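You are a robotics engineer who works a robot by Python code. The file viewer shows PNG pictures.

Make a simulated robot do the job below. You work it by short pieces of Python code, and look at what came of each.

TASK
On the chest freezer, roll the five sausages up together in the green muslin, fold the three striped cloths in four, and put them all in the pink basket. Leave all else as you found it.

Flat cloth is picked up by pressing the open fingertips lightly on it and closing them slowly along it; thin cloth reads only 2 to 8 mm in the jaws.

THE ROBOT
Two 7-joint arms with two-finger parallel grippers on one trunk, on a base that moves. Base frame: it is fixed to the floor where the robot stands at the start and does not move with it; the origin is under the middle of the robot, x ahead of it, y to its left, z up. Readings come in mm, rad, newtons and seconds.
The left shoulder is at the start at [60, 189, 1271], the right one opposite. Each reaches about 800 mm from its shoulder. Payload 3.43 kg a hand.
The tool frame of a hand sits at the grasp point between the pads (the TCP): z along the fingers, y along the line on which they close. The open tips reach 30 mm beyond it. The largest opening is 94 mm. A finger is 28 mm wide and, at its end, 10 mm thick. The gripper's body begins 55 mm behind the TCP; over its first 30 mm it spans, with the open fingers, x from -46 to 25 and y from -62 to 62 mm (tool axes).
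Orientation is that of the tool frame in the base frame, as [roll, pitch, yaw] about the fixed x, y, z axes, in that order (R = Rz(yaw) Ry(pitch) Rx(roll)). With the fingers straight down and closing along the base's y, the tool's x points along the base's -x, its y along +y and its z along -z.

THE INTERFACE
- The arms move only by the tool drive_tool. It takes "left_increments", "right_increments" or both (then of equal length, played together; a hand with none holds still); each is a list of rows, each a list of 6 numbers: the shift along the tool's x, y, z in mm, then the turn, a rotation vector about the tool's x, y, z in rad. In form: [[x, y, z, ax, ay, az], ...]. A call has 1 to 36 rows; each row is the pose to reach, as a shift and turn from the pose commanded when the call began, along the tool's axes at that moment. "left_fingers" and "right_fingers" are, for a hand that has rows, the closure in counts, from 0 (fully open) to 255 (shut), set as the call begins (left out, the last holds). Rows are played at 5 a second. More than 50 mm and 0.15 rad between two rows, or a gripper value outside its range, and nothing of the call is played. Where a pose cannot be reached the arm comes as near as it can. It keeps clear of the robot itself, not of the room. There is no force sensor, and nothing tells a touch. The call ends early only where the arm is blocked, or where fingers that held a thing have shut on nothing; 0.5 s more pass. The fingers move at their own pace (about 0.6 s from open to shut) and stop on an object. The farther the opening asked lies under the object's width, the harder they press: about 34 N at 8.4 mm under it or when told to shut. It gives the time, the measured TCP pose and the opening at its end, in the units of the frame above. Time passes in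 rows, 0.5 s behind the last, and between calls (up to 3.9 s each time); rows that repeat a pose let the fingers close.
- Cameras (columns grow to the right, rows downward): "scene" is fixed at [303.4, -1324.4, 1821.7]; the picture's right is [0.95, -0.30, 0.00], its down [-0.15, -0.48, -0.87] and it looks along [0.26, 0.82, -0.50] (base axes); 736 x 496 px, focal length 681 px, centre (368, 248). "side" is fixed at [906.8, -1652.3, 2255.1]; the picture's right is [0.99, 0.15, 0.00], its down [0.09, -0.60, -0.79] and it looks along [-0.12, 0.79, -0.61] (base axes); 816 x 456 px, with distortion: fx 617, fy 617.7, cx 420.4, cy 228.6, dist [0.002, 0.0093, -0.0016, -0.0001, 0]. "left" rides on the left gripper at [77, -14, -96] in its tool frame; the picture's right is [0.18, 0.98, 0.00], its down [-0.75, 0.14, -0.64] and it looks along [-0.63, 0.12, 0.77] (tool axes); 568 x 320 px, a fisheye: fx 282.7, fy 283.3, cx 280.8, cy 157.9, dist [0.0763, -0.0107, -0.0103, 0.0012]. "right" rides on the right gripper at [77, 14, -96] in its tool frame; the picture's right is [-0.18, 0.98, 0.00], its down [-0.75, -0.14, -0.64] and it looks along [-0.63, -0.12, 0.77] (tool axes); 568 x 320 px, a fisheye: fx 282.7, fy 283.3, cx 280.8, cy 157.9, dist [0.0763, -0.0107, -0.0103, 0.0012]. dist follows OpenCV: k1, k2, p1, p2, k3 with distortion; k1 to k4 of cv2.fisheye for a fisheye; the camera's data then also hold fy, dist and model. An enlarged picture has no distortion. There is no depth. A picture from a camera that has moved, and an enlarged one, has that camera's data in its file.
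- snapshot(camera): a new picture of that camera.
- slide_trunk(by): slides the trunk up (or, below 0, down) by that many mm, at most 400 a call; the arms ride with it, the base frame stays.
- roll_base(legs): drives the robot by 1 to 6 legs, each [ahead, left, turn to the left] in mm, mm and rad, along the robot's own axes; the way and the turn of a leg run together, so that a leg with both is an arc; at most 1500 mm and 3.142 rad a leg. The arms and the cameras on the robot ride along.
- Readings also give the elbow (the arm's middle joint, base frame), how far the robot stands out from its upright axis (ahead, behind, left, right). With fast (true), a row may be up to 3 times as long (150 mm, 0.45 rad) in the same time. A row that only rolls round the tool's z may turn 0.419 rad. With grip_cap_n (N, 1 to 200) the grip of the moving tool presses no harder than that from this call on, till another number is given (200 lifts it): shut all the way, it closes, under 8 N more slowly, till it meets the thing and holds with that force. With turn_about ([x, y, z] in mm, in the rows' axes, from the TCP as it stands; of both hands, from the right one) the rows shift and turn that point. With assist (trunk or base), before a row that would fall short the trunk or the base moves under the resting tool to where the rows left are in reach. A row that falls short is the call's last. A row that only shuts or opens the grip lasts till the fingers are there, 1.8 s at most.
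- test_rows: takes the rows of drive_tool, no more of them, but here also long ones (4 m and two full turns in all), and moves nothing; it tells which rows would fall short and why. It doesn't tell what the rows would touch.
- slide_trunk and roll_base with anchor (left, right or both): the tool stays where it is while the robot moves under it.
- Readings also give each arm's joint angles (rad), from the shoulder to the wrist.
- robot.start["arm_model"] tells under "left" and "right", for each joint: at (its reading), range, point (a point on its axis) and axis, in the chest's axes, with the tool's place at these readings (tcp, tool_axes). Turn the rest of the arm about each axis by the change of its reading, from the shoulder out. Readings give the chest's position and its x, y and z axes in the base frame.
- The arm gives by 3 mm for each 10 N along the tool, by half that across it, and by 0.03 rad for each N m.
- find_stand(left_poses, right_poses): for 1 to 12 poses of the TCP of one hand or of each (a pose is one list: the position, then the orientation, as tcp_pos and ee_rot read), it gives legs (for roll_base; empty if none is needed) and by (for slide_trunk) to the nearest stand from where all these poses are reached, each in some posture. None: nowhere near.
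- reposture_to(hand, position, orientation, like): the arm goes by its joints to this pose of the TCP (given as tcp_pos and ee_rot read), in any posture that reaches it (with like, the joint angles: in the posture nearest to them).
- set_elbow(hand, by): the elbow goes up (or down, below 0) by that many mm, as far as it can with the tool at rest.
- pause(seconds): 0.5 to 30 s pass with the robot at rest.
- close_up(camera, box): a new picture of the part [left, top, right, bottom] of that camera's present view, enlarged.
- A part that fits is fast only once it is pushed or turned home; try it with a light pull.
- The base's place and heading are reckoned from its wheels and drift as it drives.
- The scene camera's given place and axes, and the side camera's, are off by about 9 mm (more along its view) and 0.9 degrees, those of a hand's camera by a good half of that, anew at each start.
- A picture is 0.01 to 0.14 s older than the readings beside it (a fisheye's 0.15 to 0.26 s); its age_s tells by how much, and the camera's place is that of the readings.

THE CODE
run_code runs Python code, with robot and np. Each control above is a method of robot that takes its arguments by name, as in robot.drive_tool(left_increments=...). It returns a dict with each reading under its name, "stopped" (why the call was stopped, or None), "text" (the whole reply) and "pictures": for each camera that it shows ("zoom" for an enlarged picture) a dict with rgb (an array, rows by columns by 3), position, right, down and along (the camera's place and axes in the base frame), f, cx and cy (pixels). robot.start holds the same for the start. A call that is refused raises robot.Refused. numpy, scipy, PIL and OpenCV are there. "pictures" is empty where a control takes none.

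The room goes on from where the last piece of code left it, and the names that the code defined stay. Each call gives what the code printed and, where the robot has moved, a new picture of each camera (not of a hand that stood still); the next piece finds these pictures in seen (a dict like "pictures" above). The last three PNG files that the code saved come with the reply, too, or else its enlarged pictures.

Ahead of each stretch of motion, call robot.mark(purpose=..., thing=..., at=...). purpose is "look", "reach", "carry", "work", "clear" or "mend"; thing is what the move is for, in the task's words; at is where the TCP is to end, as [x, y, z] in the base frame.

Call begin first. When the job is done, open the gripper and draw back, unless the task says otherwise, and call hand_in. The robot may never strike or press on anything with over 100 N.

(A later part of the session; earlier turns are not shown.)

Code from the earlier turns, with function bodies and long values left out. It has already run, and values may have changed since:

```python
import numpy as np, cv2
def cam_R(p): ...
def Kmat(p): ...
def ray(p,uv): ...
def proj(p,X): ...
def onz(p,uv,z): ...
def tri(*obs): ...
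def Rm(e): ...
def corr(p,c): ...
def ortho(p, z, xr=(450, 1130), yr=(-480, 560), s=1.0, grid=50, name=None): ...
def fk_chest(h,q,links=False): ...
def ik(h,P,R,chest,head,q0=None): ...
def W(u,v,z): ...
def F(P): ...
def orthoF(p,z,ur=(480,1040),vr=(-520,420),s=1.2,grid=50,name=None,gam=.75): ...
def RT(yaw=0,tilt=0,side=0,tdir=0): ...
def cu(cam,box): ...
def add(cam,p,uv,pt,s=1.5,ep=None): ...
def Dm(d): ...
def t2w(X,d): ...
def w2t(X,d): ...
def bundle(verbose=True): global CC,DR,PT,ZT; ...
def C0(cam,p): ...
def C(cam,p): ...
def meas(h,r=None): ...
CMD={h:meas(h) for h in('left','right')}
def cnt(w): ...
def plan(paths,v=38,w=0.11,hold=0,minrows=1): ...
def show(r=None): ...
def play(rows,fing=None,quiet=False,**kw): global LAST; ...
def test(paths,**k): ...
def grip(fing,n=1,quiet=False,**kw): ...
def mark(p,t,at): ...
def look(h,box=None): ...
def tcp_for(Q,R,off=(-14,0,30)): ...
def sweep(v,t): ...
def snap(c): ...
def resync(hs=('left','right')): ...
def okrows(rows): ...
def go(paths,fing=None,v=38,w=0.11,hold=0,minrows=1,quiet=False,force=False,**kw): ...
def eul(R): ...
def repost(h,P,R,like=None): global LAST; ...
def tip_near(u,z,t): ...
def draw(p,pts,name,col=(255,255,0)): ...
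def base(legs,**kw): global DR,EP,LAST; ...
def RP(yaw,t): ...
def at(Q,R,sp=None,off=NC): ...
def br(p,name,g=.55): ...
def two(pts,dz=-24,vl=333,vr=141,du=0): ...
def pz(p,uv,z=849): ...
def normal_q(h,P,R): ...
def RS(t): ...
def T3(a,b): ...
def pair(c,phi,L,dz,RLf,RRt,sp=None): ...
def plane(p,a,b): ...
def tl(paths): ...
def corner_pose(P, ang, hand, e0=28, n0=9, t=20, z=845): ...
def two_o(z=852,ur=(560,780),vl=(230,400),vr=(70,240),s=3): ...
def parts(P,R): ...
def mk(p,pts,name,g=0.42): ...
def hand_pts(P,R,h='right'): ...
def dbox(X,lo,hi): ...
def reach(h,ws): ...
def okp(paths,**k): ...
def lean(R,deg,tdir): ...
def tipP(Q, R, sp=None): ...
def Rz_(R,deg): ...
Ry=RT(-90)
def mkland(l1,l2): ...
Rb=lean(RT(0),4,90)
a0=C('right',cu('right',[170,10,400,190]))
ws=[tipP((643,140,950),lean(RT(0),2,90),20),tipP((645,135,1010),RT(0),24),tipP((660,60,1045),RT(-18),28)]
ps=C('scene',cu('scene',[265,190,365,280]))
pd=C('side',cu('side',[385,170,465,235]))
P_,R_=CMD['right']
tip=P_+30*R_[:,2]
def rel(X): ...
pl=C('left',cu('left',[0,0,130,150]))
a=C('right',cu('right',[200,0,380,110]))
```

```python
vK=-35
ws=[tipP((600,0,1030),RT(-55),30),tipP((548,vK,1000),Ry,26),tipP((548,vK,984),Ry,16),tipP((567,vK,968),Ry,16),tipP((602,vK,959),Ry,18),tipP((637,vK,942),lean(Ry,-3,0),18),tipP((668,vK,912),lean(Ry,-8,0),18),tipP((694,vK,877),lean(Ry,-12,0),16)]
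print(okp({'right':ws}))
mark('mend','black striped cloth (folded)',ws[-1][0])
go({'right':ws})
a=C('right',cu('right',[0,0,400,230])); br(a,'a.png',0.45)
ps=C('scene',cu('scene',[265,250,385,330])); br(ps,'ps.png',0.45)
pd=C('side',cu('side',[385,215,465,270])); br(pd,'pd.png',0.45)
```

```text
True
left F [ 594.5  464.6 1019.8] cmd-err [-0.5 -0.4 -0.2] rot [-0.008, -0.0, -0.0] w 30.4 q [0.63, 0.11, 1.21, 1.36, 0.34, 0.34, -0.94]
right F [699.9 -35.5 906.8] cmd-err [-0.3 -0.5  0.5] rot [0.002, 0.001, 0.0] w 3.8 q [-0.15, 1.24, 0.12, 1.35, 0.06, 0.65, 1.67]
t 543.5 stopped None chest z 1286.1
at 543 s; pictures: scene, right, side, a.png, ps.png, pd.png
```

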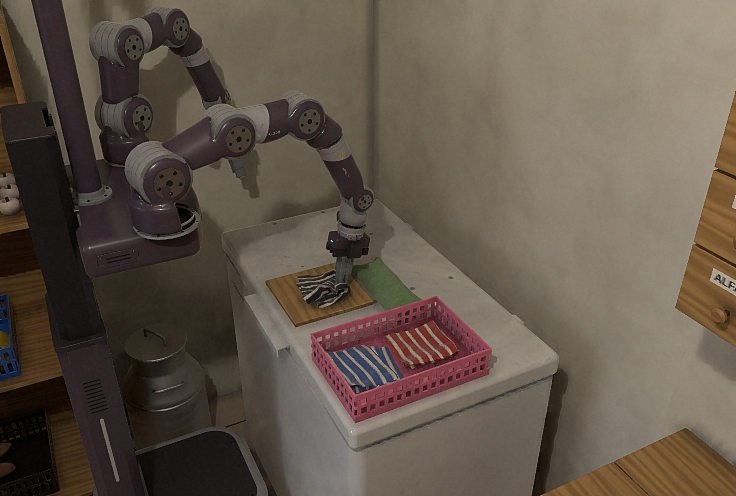

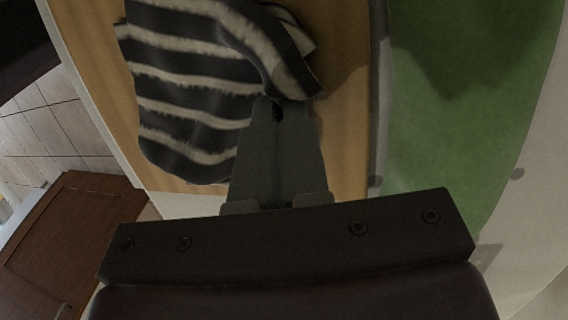

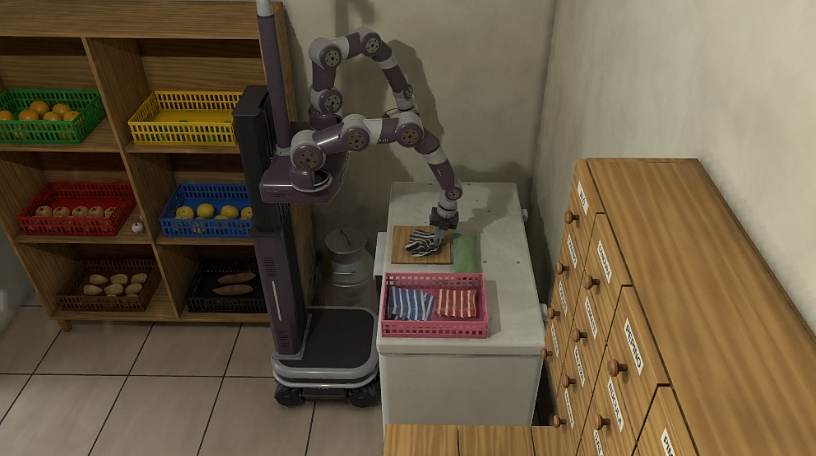

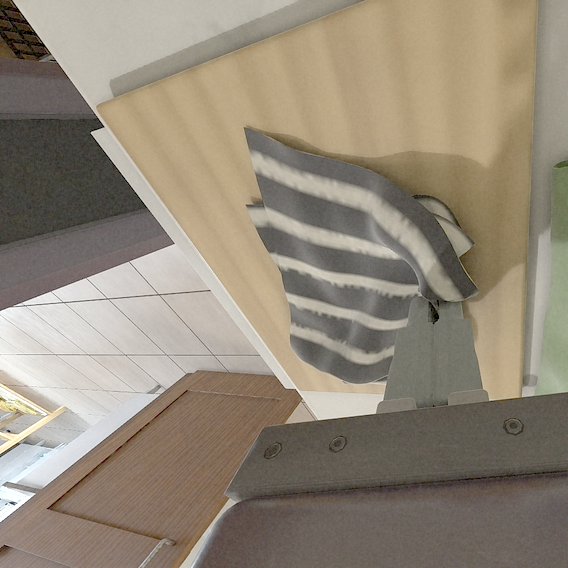

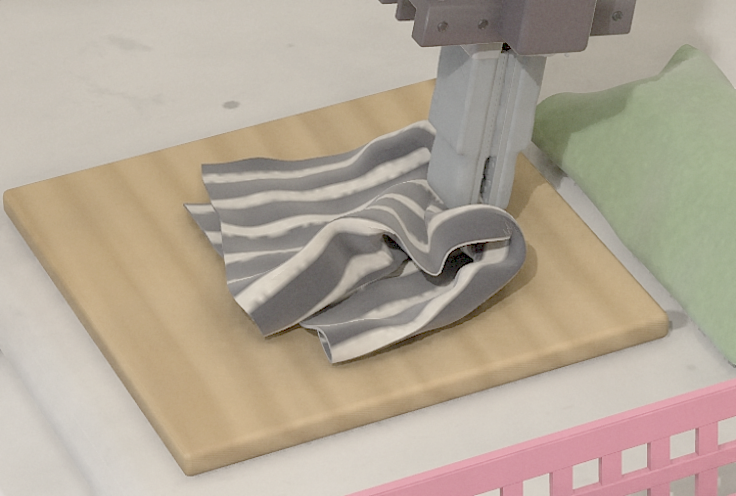

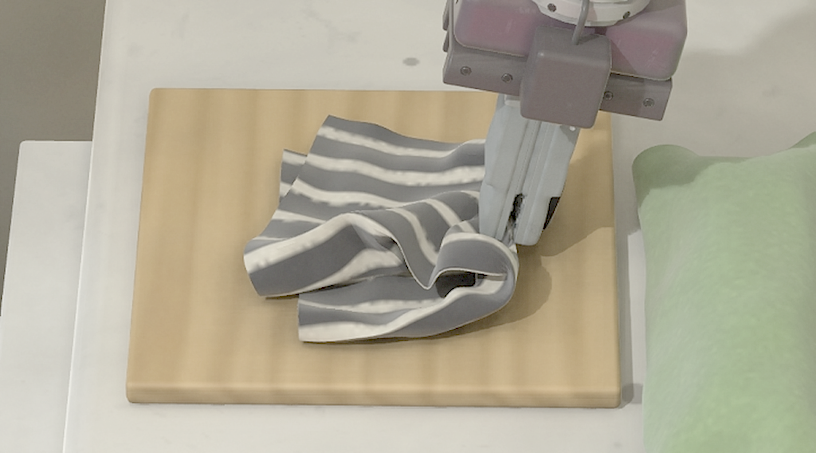

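```python
Rq=lean(Ry,-12,0)
ws=[tipP((702,vK,880),Rq,5),tipP((710,vK,895),lean(Ry,-8,0),10),tipP((712,vK,925),lean(Ry,-4,0),16)]
print(okp({'right':ws}))
mark('mend','black striped cloth (folded)',ws[-1][0])
go({'right':ws},fing={'right':34})
a=C('right',cu('right',[0,0,400,230])); br(a,'a.png',0.45)
ps=C('scene',cu('scene',[280,258,380,325])); br(ps,'ps.png',0.45)
pd=C('side',cu('side',[388,220,462,268])); br(pd,'pd.png',0.45)
```

```text
True
left F [ 594.8  464.5 1019.7] cmd-err [-0.2 -0.5 -0.3] rot [-0.008, -0.0, -0.0] w 30.4 q [0.63, 0.11, 1.21, 1.36, 0.34, 0.34, -0.93]
right F [714.5 -35.4 954.2] cmd-err [ 0.4 -0.4 -0.7] rot [-0.002, 0.004, 0.0] w 33.9 q [-0.16, 1.05, 0.15, 1.5, 0.02, 0.51, 1.71]
t 545.3 stopped None chest z 1286.1
at 545 s; pictures: scene, right, side, a.png, ps.png, pd.png
```

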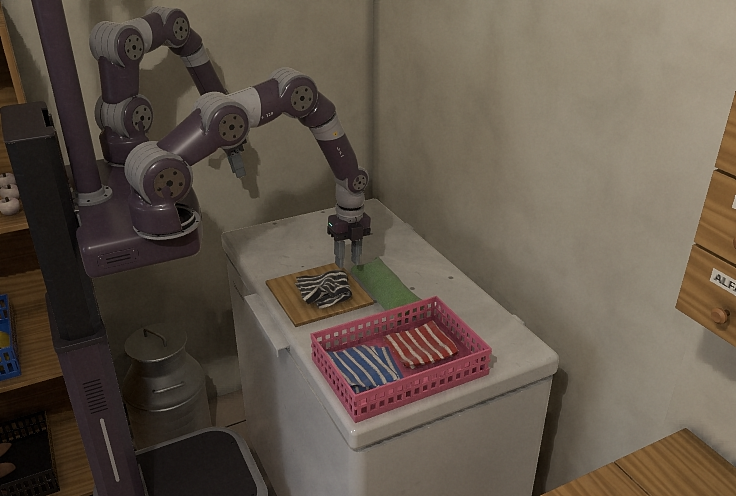

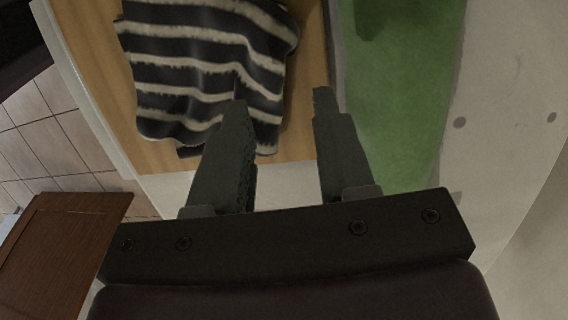

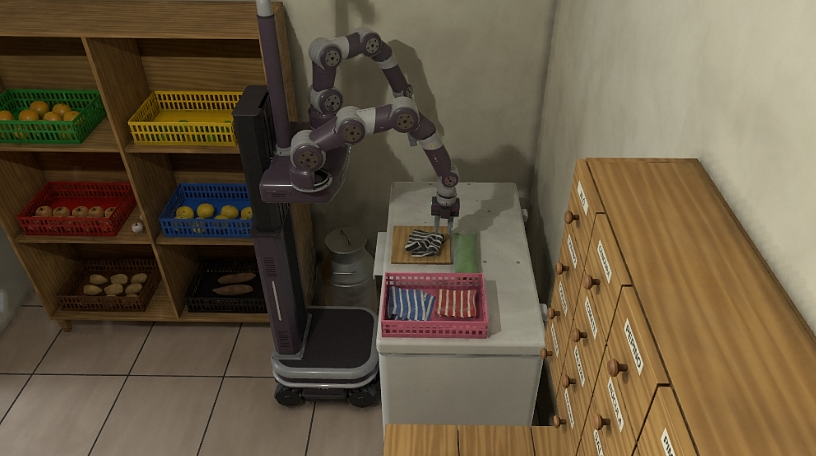

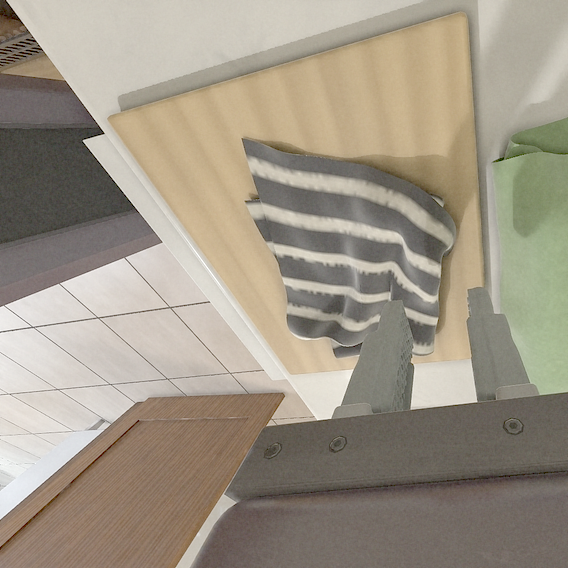

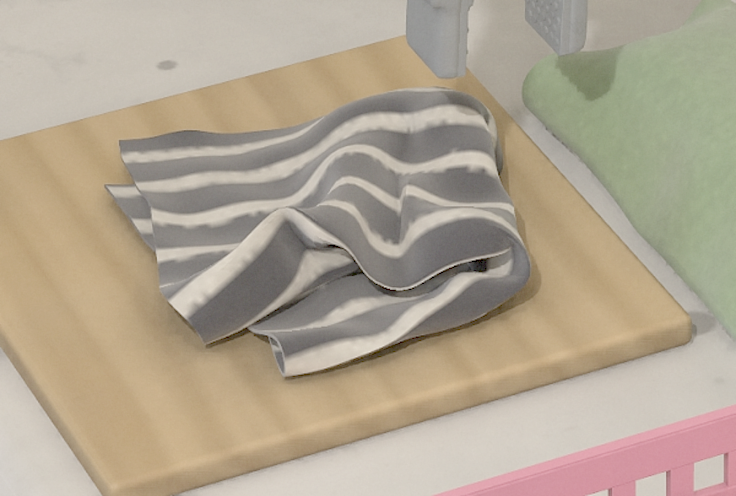

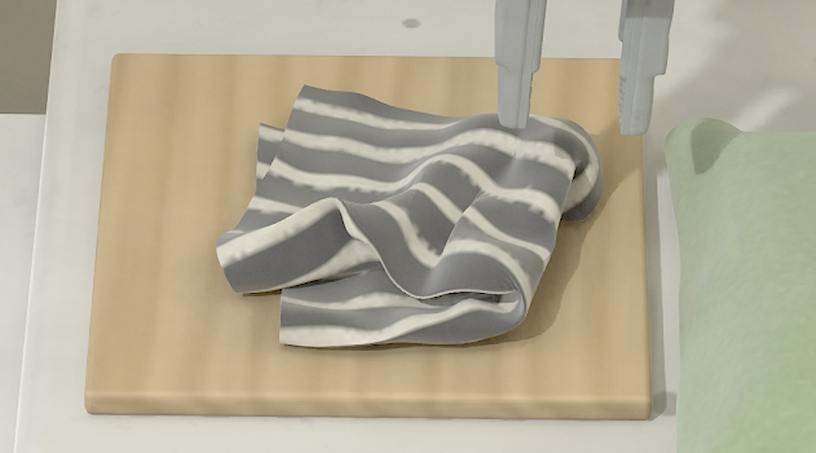

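```python
pts=[('B outer near corner',(120,141),(304,86)),('B inner near corner',(105,186),(260,124)),('B far corner',(205,344),(237,293)),('A far corner low',(285,377),(280,343)),('A far corner top',(270,335),(282,290)),('spine far',(528,268),(525,305)),('ridge top far',(287,208),(335,199)),('valley far',(395,288),(422,297)),('ridge stripe2',(343,178),(420,185)),('ridge stripe3',(350,148),(447,157)),('dimple',(400,238),(437,262)),('spine near',(490,125),(597,165))]
for n,a_,b_ in pts:
    print(n,T3((ps,a_),(pd,b_)))
pr=snap('right')
orthoF(pr,870,ur=(560,750),vr=(-130,80),s=4,grid=20,name='o1.png',gam=0.5)
a=C('right',cu('right',[200,0,360,170])); br(a,'a.png',0.42)
```

```text
B outer near corner (array([608.6,  57.6, 860.2]), [0.1, 0.1])
B inner near corner (array([592.2,  30.1, 862.5]), [0.2, 0.2])
B far corner (array([586.5, -73.5, 862.9]), [0.2, 0.2])
A far corner low (array([ 603.3, -100.8,  861.7]), [0.2, 0.2])
A far corner top (array([604.1, -85.2, 871.1]), [2.7, 2.7])
spine far (array([694.1, -94.5, 874.2]), [1.5, 1.5])
ridge top far (array([623.1, -60. , 897.7]), [0.2, 0.2])
valley far (array([655.7, -73.3, 862.7]), [0.6, 0.6])
ridge stripe2 (array([654.6, -34. , 884.5]), [0.2, 0.2])
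ridge stripe3 (array([664.8, -16.6, 883.8]), [0.1, 0.1])
dimple (array([661. , -67.6, 876.5]), [1.8, 1.8])
spine near (array([722.3,  -5.8, 871. ]), [0.9, 0.9])
at 545 s; pictures: o1.png, a.png
```

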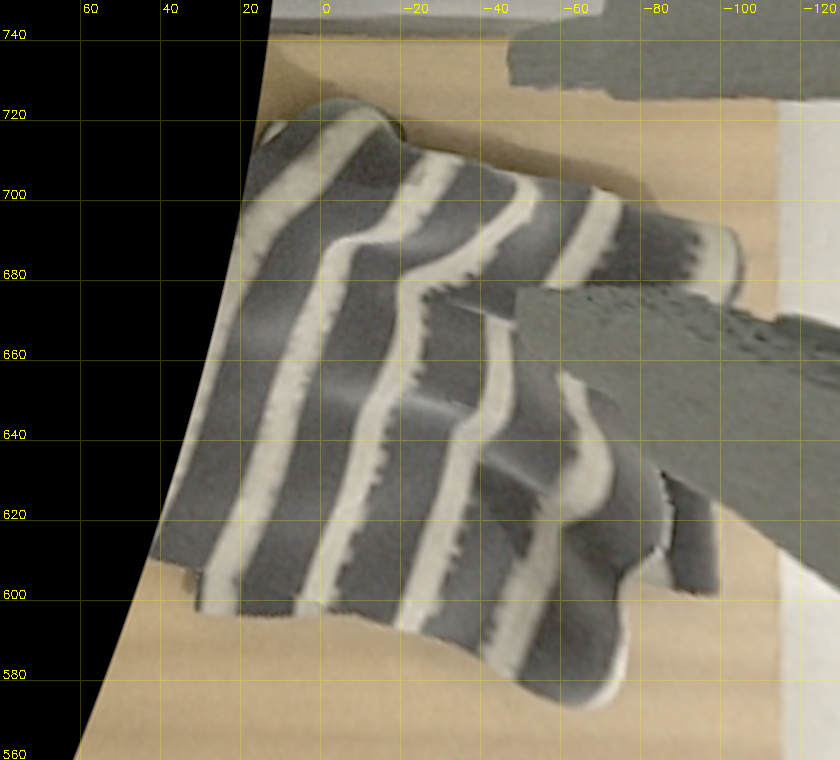

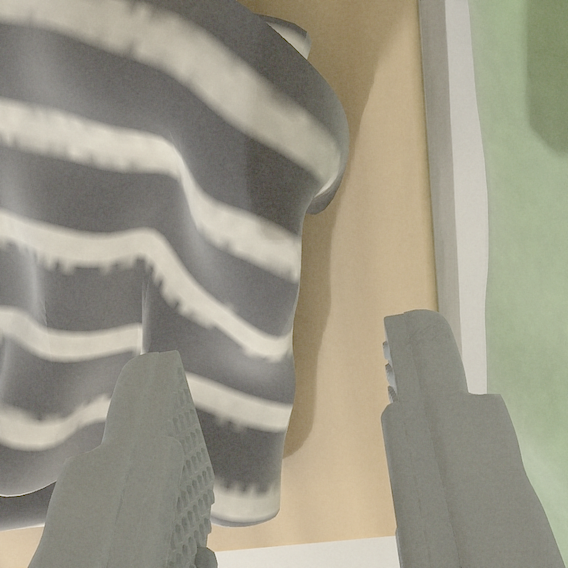

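```python
Re=RP(-13,20)
ws=[tipP((670,-28,940),RT(-60,6,tdir=-13),30),tipP((625,-16,920),RT(-25,16,tdir=-13),26),at((600,-12,892),Re,18)]
print(okp({'right':ws}))
mark('mend','black striped cloth: free end of the top half',(603,-12,892))
go({'right':ws},fing={'right':34},w=0.14)
pr=snap('right')
orthoF(pr,862,ur=(560,700),vr=(-110,80),s=5,grid=10,name='o1.png',gam=0.5)
a=C('right',cu('right',[140,0,440,170])); br(a,'a.png',0.42)
```

```text
True
left F [ 595.1  464.7 1019.7] cmd-err [ 0.1 -0.3 -0.3] rot [-0.008, -0.0, -0.0] w 30.4 q [0.63, 0.13, 1.18, 1.38, 0.34, 0.33, -0.94]
right F [602.9 -13.3 924.7] cmd-err [ 0.  -0.7 -0.3] rot [-0.001, -0.001, 0.001] w 33.9 q [-0.42, 0.16, 1.64, 1.11, -1.83, 0.22, 2.45]
t 548.2 stopped None chest z 1285.6
at 548 s; pictures: scene, right, side, o1.png, a.png
```

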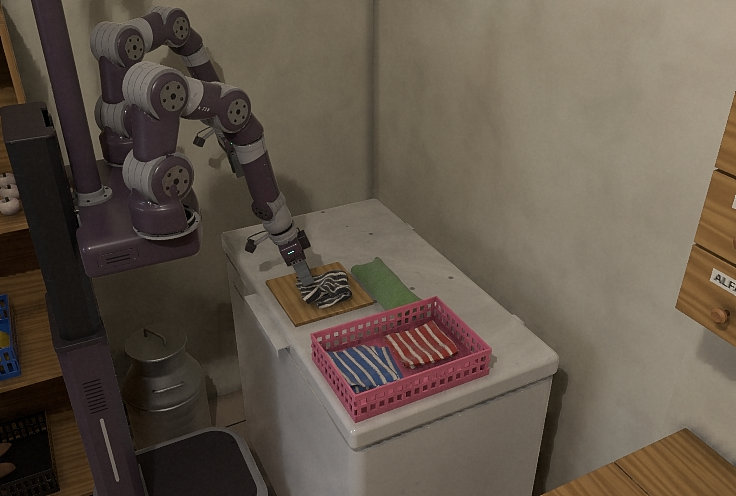

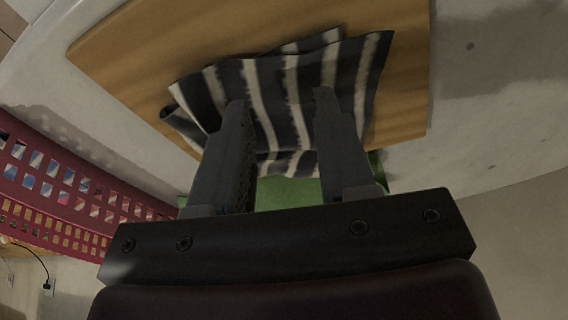

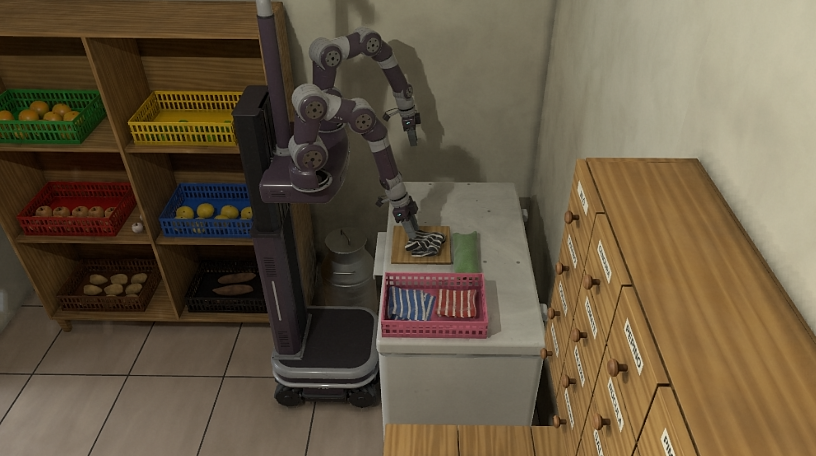

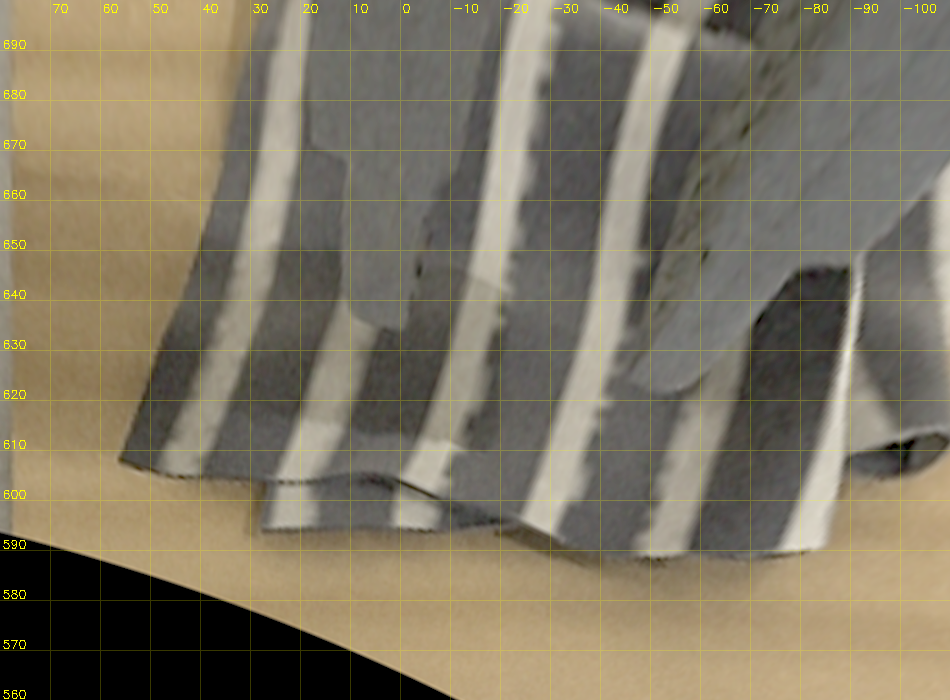

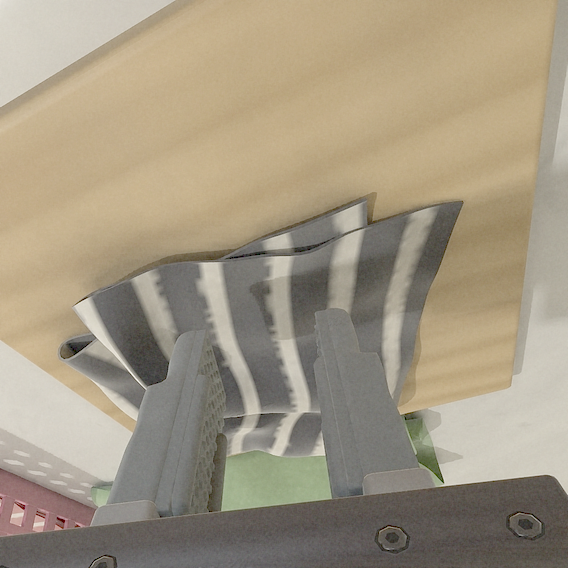

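```python
Re=RP(-5,30)
ws=[at((596,-36,875),Re,12),at((597,-36,857.2),Re,8)]
after=[at((560,-34,866),Re),at((535,-32,868),RP(-3,22)),at((580,-30,950),RP(0,20)),at((660,-30,995),RP(0,20)),at((740,-30,965),RP(0,20)),at((790,-30,908),RP(0,20))]
print(okp({'right':ws}),reach('right',ws+after))
if not reach('right',ws+after): tl({'right':ws+after})
```

```text
False False
right hand would fall short: row 1, 2, 3, 4 (row 1: joint 3, 7 at its end (1 is at the shoulder); short by 9.0 mm and 0.07 rad; another posture of the arm reaches the last pose; with assist the robot looks for a place from which the rows are in reach)
at 548 s; pictures: scene, side
```

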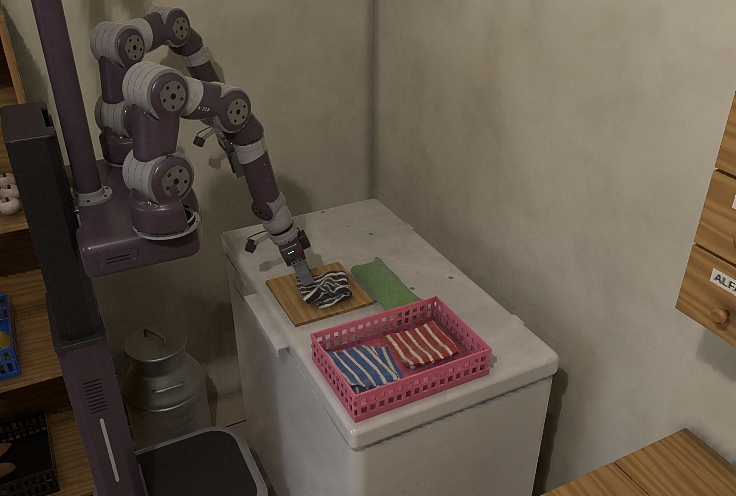

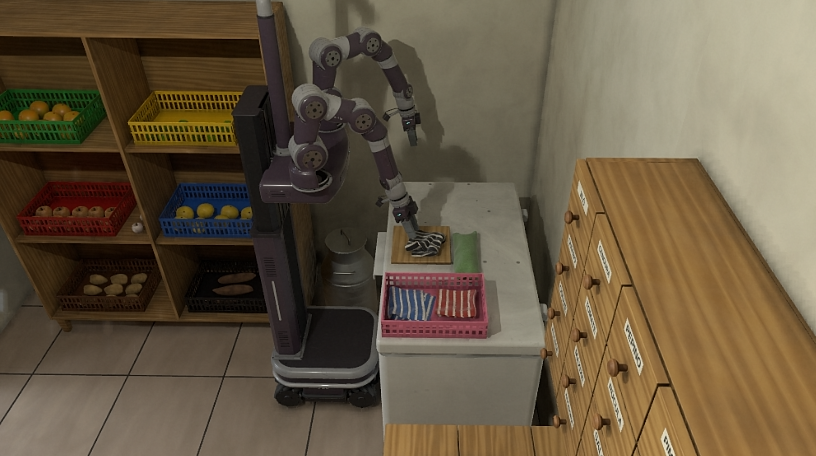

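```python
for yaw in (-5,0,5):
  for t in (20,23,26):
    Re=RP(yaw,t)
    ws=[at((596,-36,875),Re,12),at((597,-36,857.2),Re,8)]
    pull=[at((570,-35,864),RP(yaw,t-6)),at((535,-32,866),RP(yaw,6))]
    peel=[at((580,-30,950),RP(0,6)),at((660,-30,995),RP(0,8)),at((740,-30,965),RP(0,10)),at((790,-30,908),RP(0,10))]
    print(yaw,t,okp({'right':ws}),okp({'right':ws+pull}),reach('right',ws+pull+peel))
```

```text
-5 20 True True False
-5 23 True True False
-5 26 False False False
0 20 True True False
0 23 True True False
0 26 False False False
5 20 True True False
5 23 False False False
5 26 False False False
at 548 s; pictures: scene, side
```

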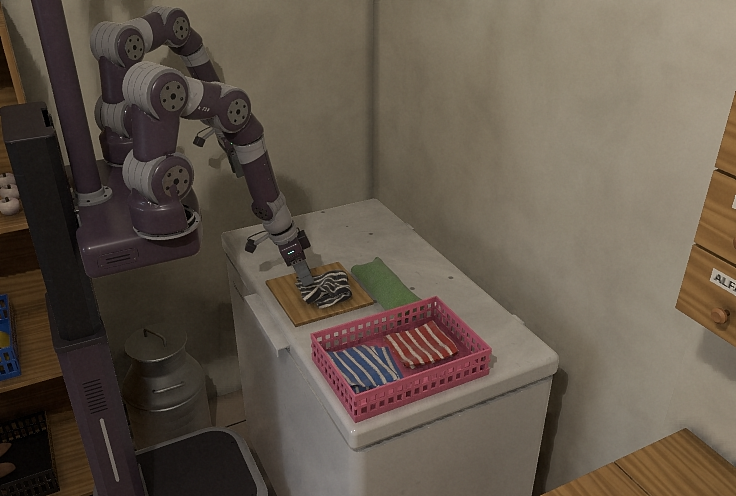

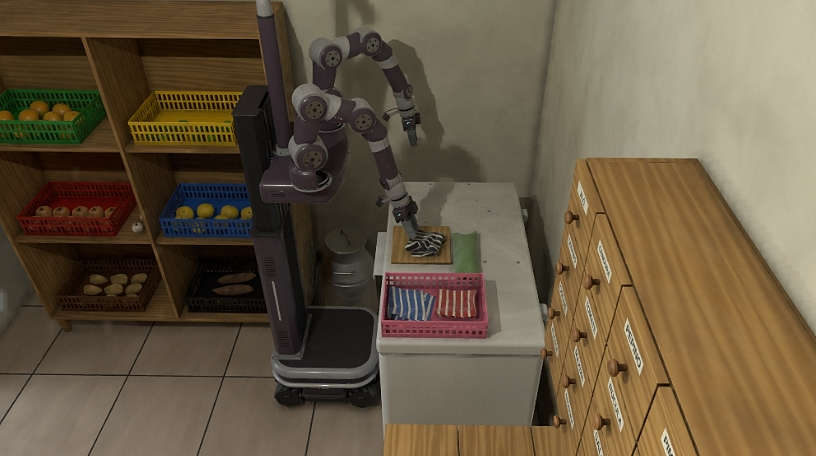

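```python
Re=RP(-5,23)
ws=[at((596,-36,875),Re,12),at((597,-36,857.2),Re,8)]
def tryp(s,t1,t2):
    S=lambda R:lean(R,s,90)
    pull=[at((570,-35,864),lean(RP(-5,16),s/2,90)),at((540,-32,867),S(RP(-5,t1)))]
    peel=[at((575,-30,945),S(RP(0,t1))),at((660,-30,995),S(RP(0,t2))),at((740,-30,965),S(RP(0,t2))),at((790,-30,908),S(RP(0,t2)))]
    return pull,peel
for s in (0,-6,-12,6):
    for t1,t2 in ((0,0),(0,8),(6,0),(-6,5)):
        pull,peel=tryp(s,t1,t2)
        print(s,t1,t2,reach('right',ws+pull+peel),end=' | ')
    print()
pull,peel=tryp(0,6,8); tl({'right':ws+pull+peel})
```

```text
0 0 0 False | 0 0 8 False | 0 6 0 False | 0 -6 5 False | 
-6 0 0 True | -6 0 8 True | -6 6 0 True | -6 -6 5 True | 
-12 0 0 True | -12 0 8 True | -12 6 0 True | -12 -6 5 True | 
6 0 0 False | 6 0 8 False | 6 6 0 False | 6 -6 5 False | 
right hand would fall short: row 6 (row 6: the arm can't take that pose from this posture; short by 43.0 mm and 0.017 rad; another posture of the arm reaches the last pose; with assist the robot looks for a place from which the rows are in reach)
at 548 s; pictures: scene, side
```

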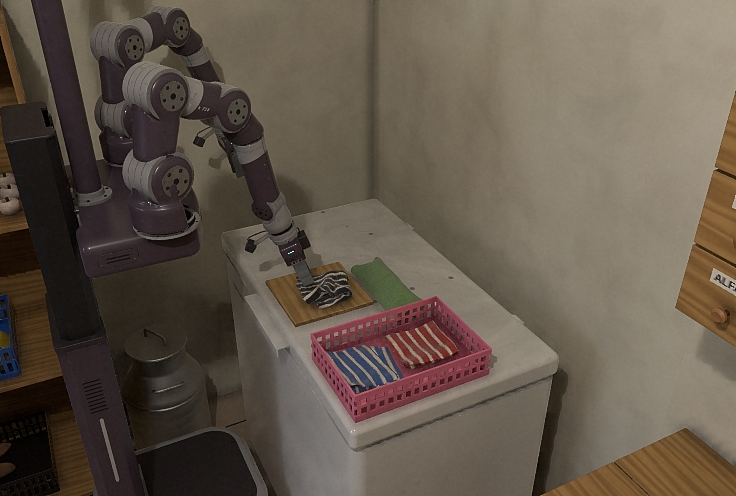

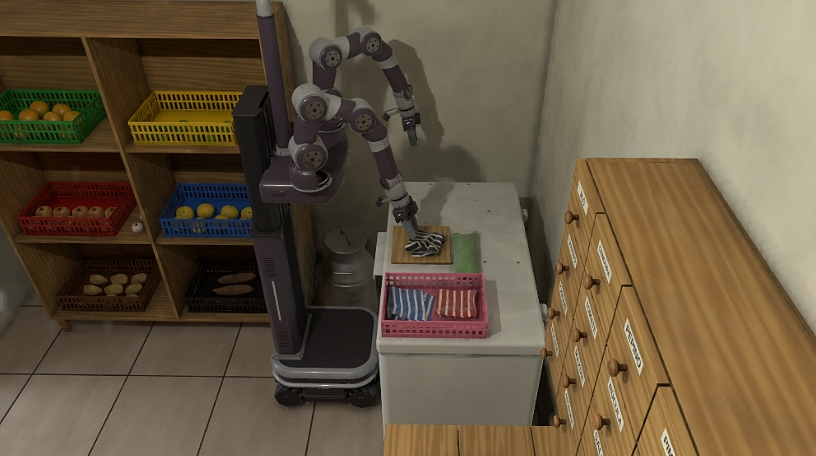

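```python
mark('mend','black striped cloth: free end of the top half',(598,-36,890))
go({'right':[at((595.5,-36,875),Re,12),at((596.5,-36,857.4),Re,8)]})
e=F(meas('right')[0])[2]-F(CMD['right'][0])[2]; print('press',e)
a=C('right',cu('right',[170,10,400,190])); br(a,'a.png',0.42)
pd=C('side',cu('side',[388,220,462,268])); br(pd,'pd.png',0.45)
```

```text
left F [ 593.2  464.4 1019.8] cmd-err [-1.8 -0.6 -0.2] rot [-0.008, -0.001, -0.0] w 30.4 q [0.63, 0.13, 1.19, 1.38, 0.34, 0.33, -0.94]
right F [597.5 -36.4 896.2] cmd-err [-0.1 -0.3  5.7] rot [-0.004, -0.003, 0.004] w 33.9 q [-0.32, 0.28, 1.65, 1.11, -2.61, 0.31, 3.01]
t 549.9 stopped None chest z 1285.7
press 5.7146185975771004
at 550 s; pictures: scene, right, side, a.png, pd.png
```

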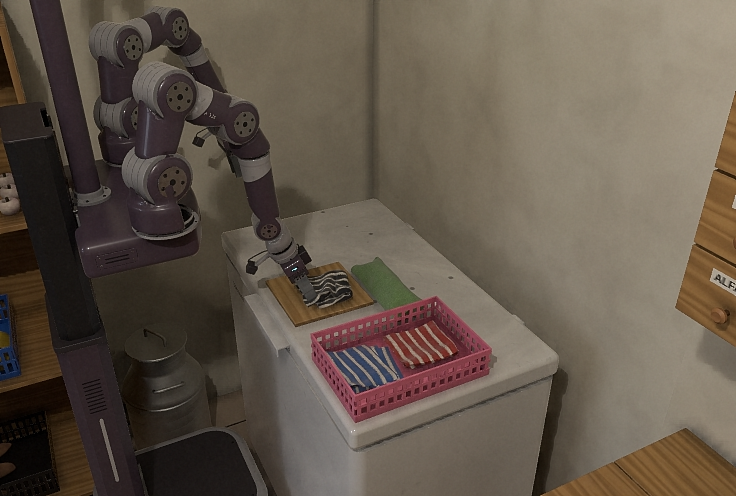

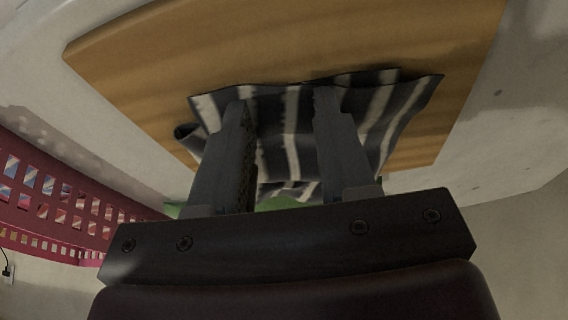

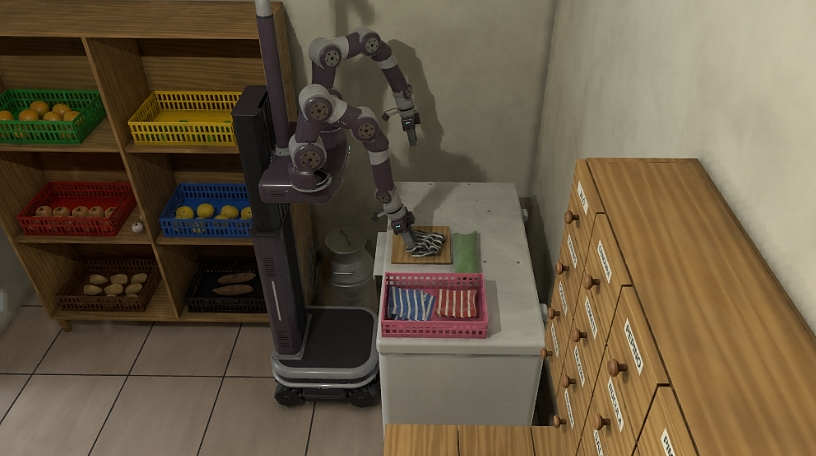

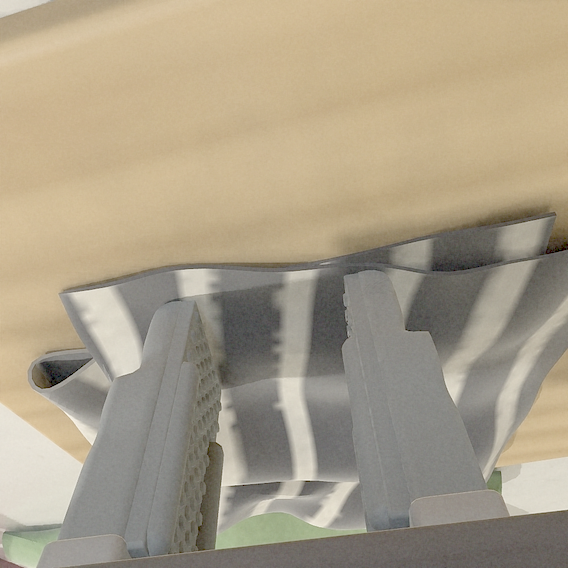

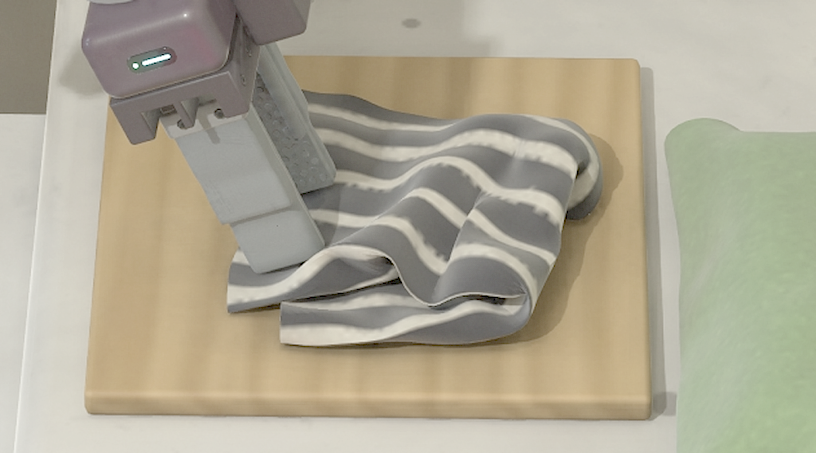

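```python
ws=[at((594,-36,860.2),RP(-5,22),4),at((575,-35,860.2),RP(-5,18),7)]
print(okp({'right':ws}))
mark('mend','black striped cloth: draw out the ridge',(578,-35,892))
go({'right':ws})
e=F(meas('right')[0])[2]-F(CMD['right'][0])[2]; print('press',e)
a=C('right',cu('right',[140,10,440,190])); br(a,'a.png',0.42)
pd=C('side',cu('side',[388,220,462,268])); br(pd,'pd.png',0.45)
ps=C('scene',cu('scene',[275,258,375,325])); br(ps,'ps.png',0.45)
```

```text
True
left F [ 594.7  464.8 1019.9] cmd-err [-0.3 -0.2 -0.1] rot [-0.008, -0.0, -0.0] w 30.4 q [0.63, 0.12, 1.19, 1.38, 0.34, 0.33, -0.94]
right F [581.1 -35.6 895.9] cmd-err [ 2.  -0.3  2.8] rot [0.0, -0.003, 0.004] w 33.9 q [-0.32, 0.25, 1.64, 1.16, -2.59, 0.23, 2.99]
t 555.4 stopped None chest z 1285.3
press 2.842066589896035
at 555 s; pictures: scene, right, side, a.png, pd.png, ps.png
```

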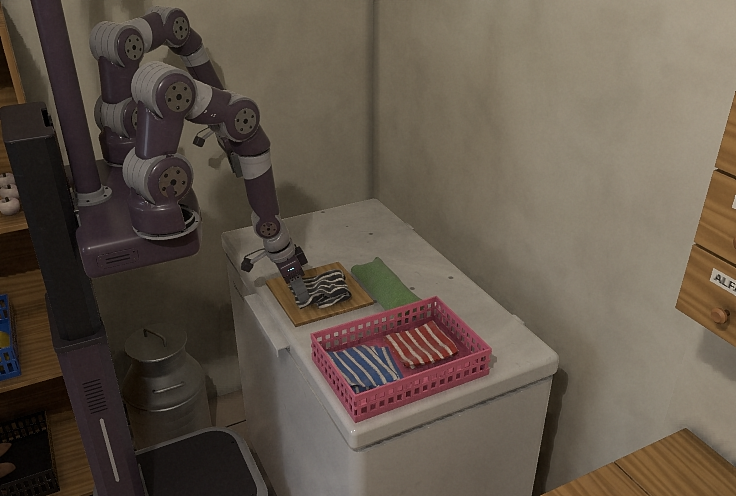

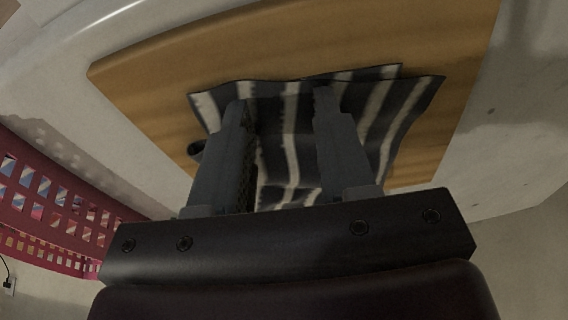

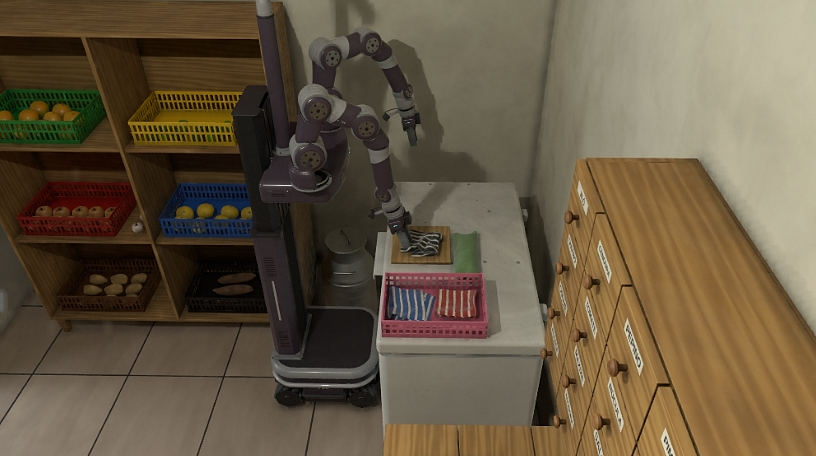

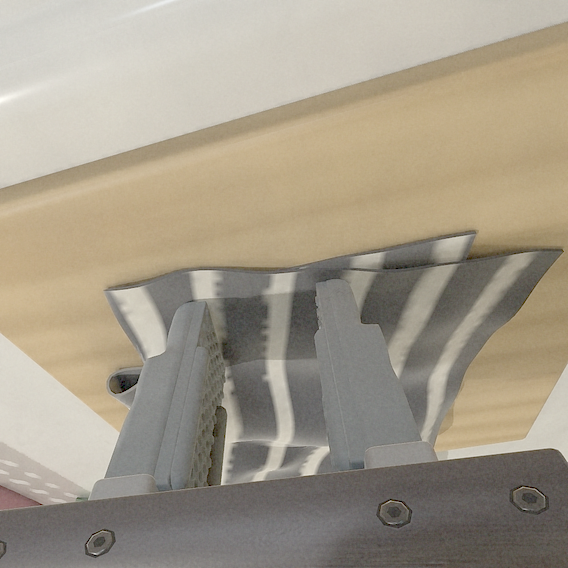

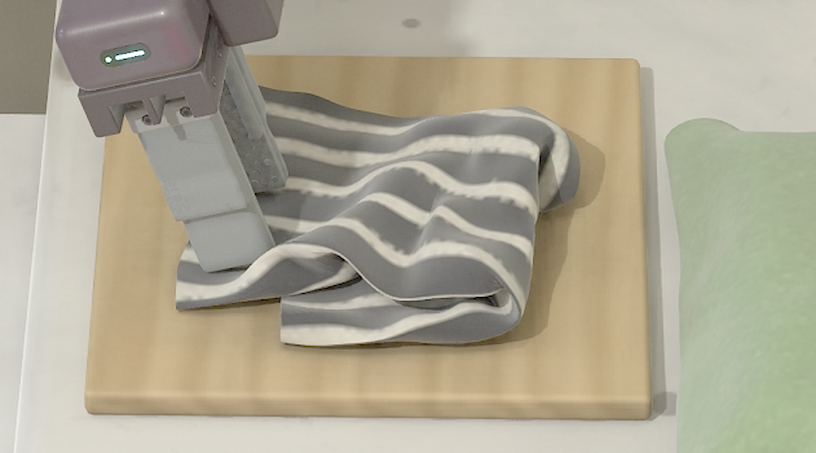

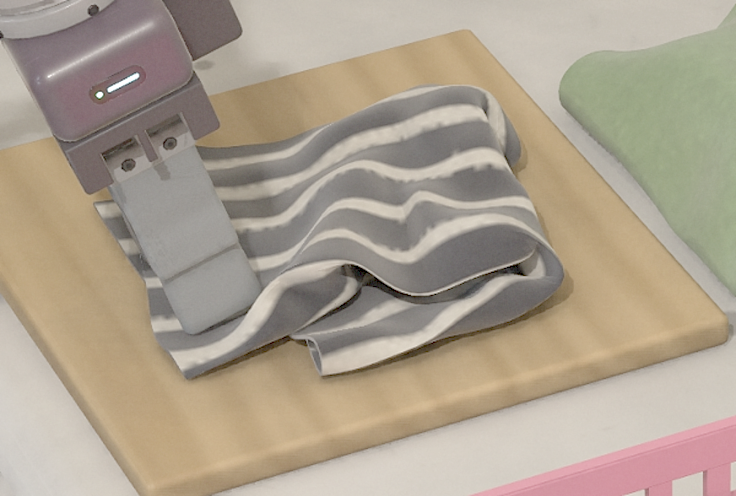

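```python
Re=RP(-5,18)
go({'right':[at((576.5,-35,859.8),Re,3)]},fing={'right':0},grip_cap_n=22,hold=4)
a0=C('right',cu('right',[170,10,400,190])); br(a0,'a0.png',0.42)
w1=None
ws=[at((575,-35,866),lean(RP(-5,16),-1,90),4),at((562,-34,885),lean(RP(-5,12),-4,90),10)]
print(okp({'right':ws}))
go({'right':ws},fing={'right':0},grip_cap_n=32)
a=C('right',cu('right',[140,10,440,190])); br(a,'a.png',0.42)
pd=C('side',cu('side',[383,220,462,268])); br(pd,'pd.png',0.45)
```

```text
left F [ 593.9  464.8 1020. ] cmd-err [-1.1 -0.2 -0. ] rot [-0.008, -0.001, -0.0] w 30.4 q [0.63, 0.12, 1.19, 1.38, 0.34, 0.33, -0.94]
right F [580.6 -35.4 895.8] cmd-err [ 0.1 -0.   3.1] rot [-0.001, 0.0, -0.0] w 2.2 q [-0.32, 0.26, 1.63, 1.16, -2.58, 0.23, 2.98]
t 558.0 stopped None chest z 1285.5
True
left F [ 594.6  464.3 1019.9] cmd-err [-0.4 -0.7 -0.1] rot [-0.008, -0.0, -0.0] w 30.4 q [0.63, 0.13, 1.19, 1.38, 0.34, 0.33, -0.94]
right F [569.7 -33.2 917.2] cmd-err [ 0.3 -0.8 -0. ] rot [0.003, 0.004, 0.005] w 2.2 q [-0.36, 0.35, 1.31, 1.44, -2.26, 0.19, 2.7]
t 559.6 stopped None chest z 1285.9
at 560 s; pictures: scene, right, side, a0.png, a.png, pd.png
```

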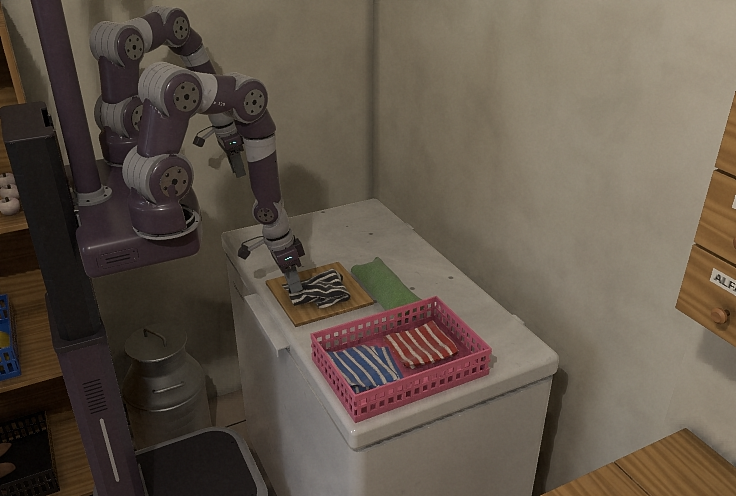

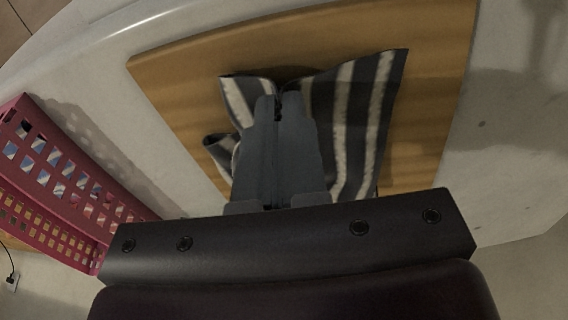

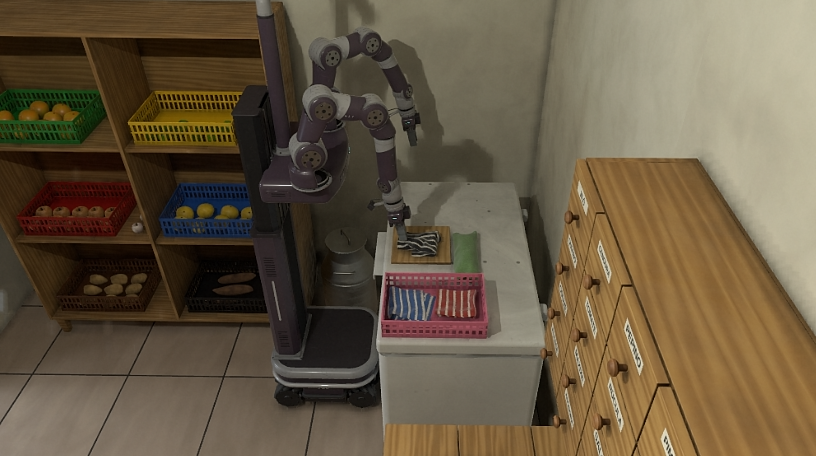

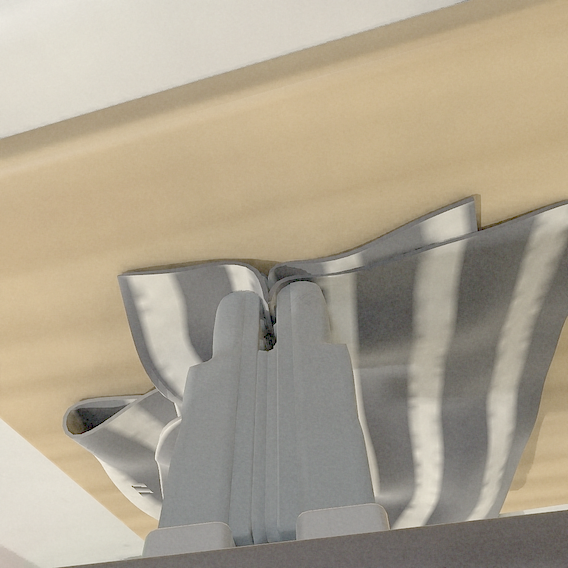

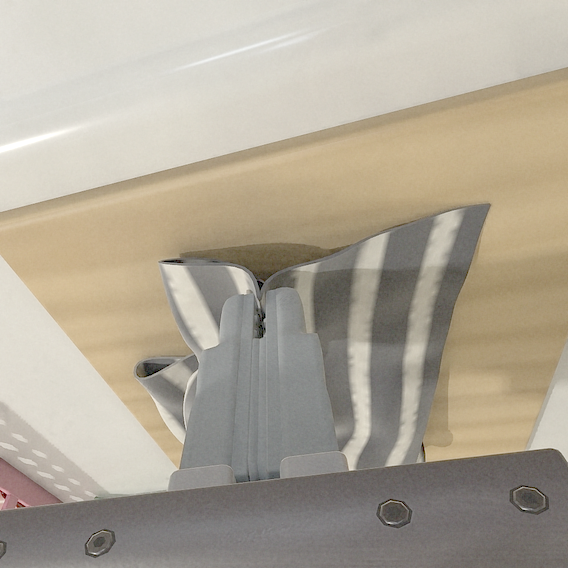

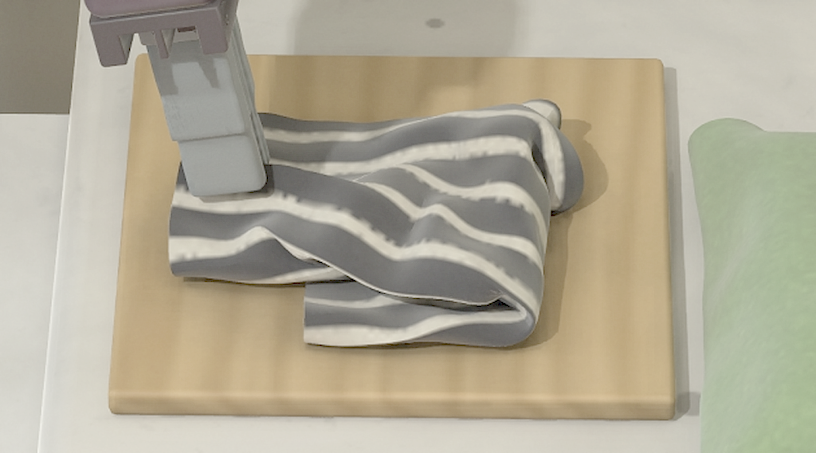

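```python
a=C('right',cu('right',[210,55,330,125])); br(a,'a.png',0.38)
ps=C('scene',cu('scene',[280,272,330,315])); br(ps,'ps.png',0.42)
pl=C('left',cu('left',[0,0,70,70])); br(pl,'pl.png',0.42)
```

```text
at 560 s; pictures: a.png, ps.png, pl.png
```

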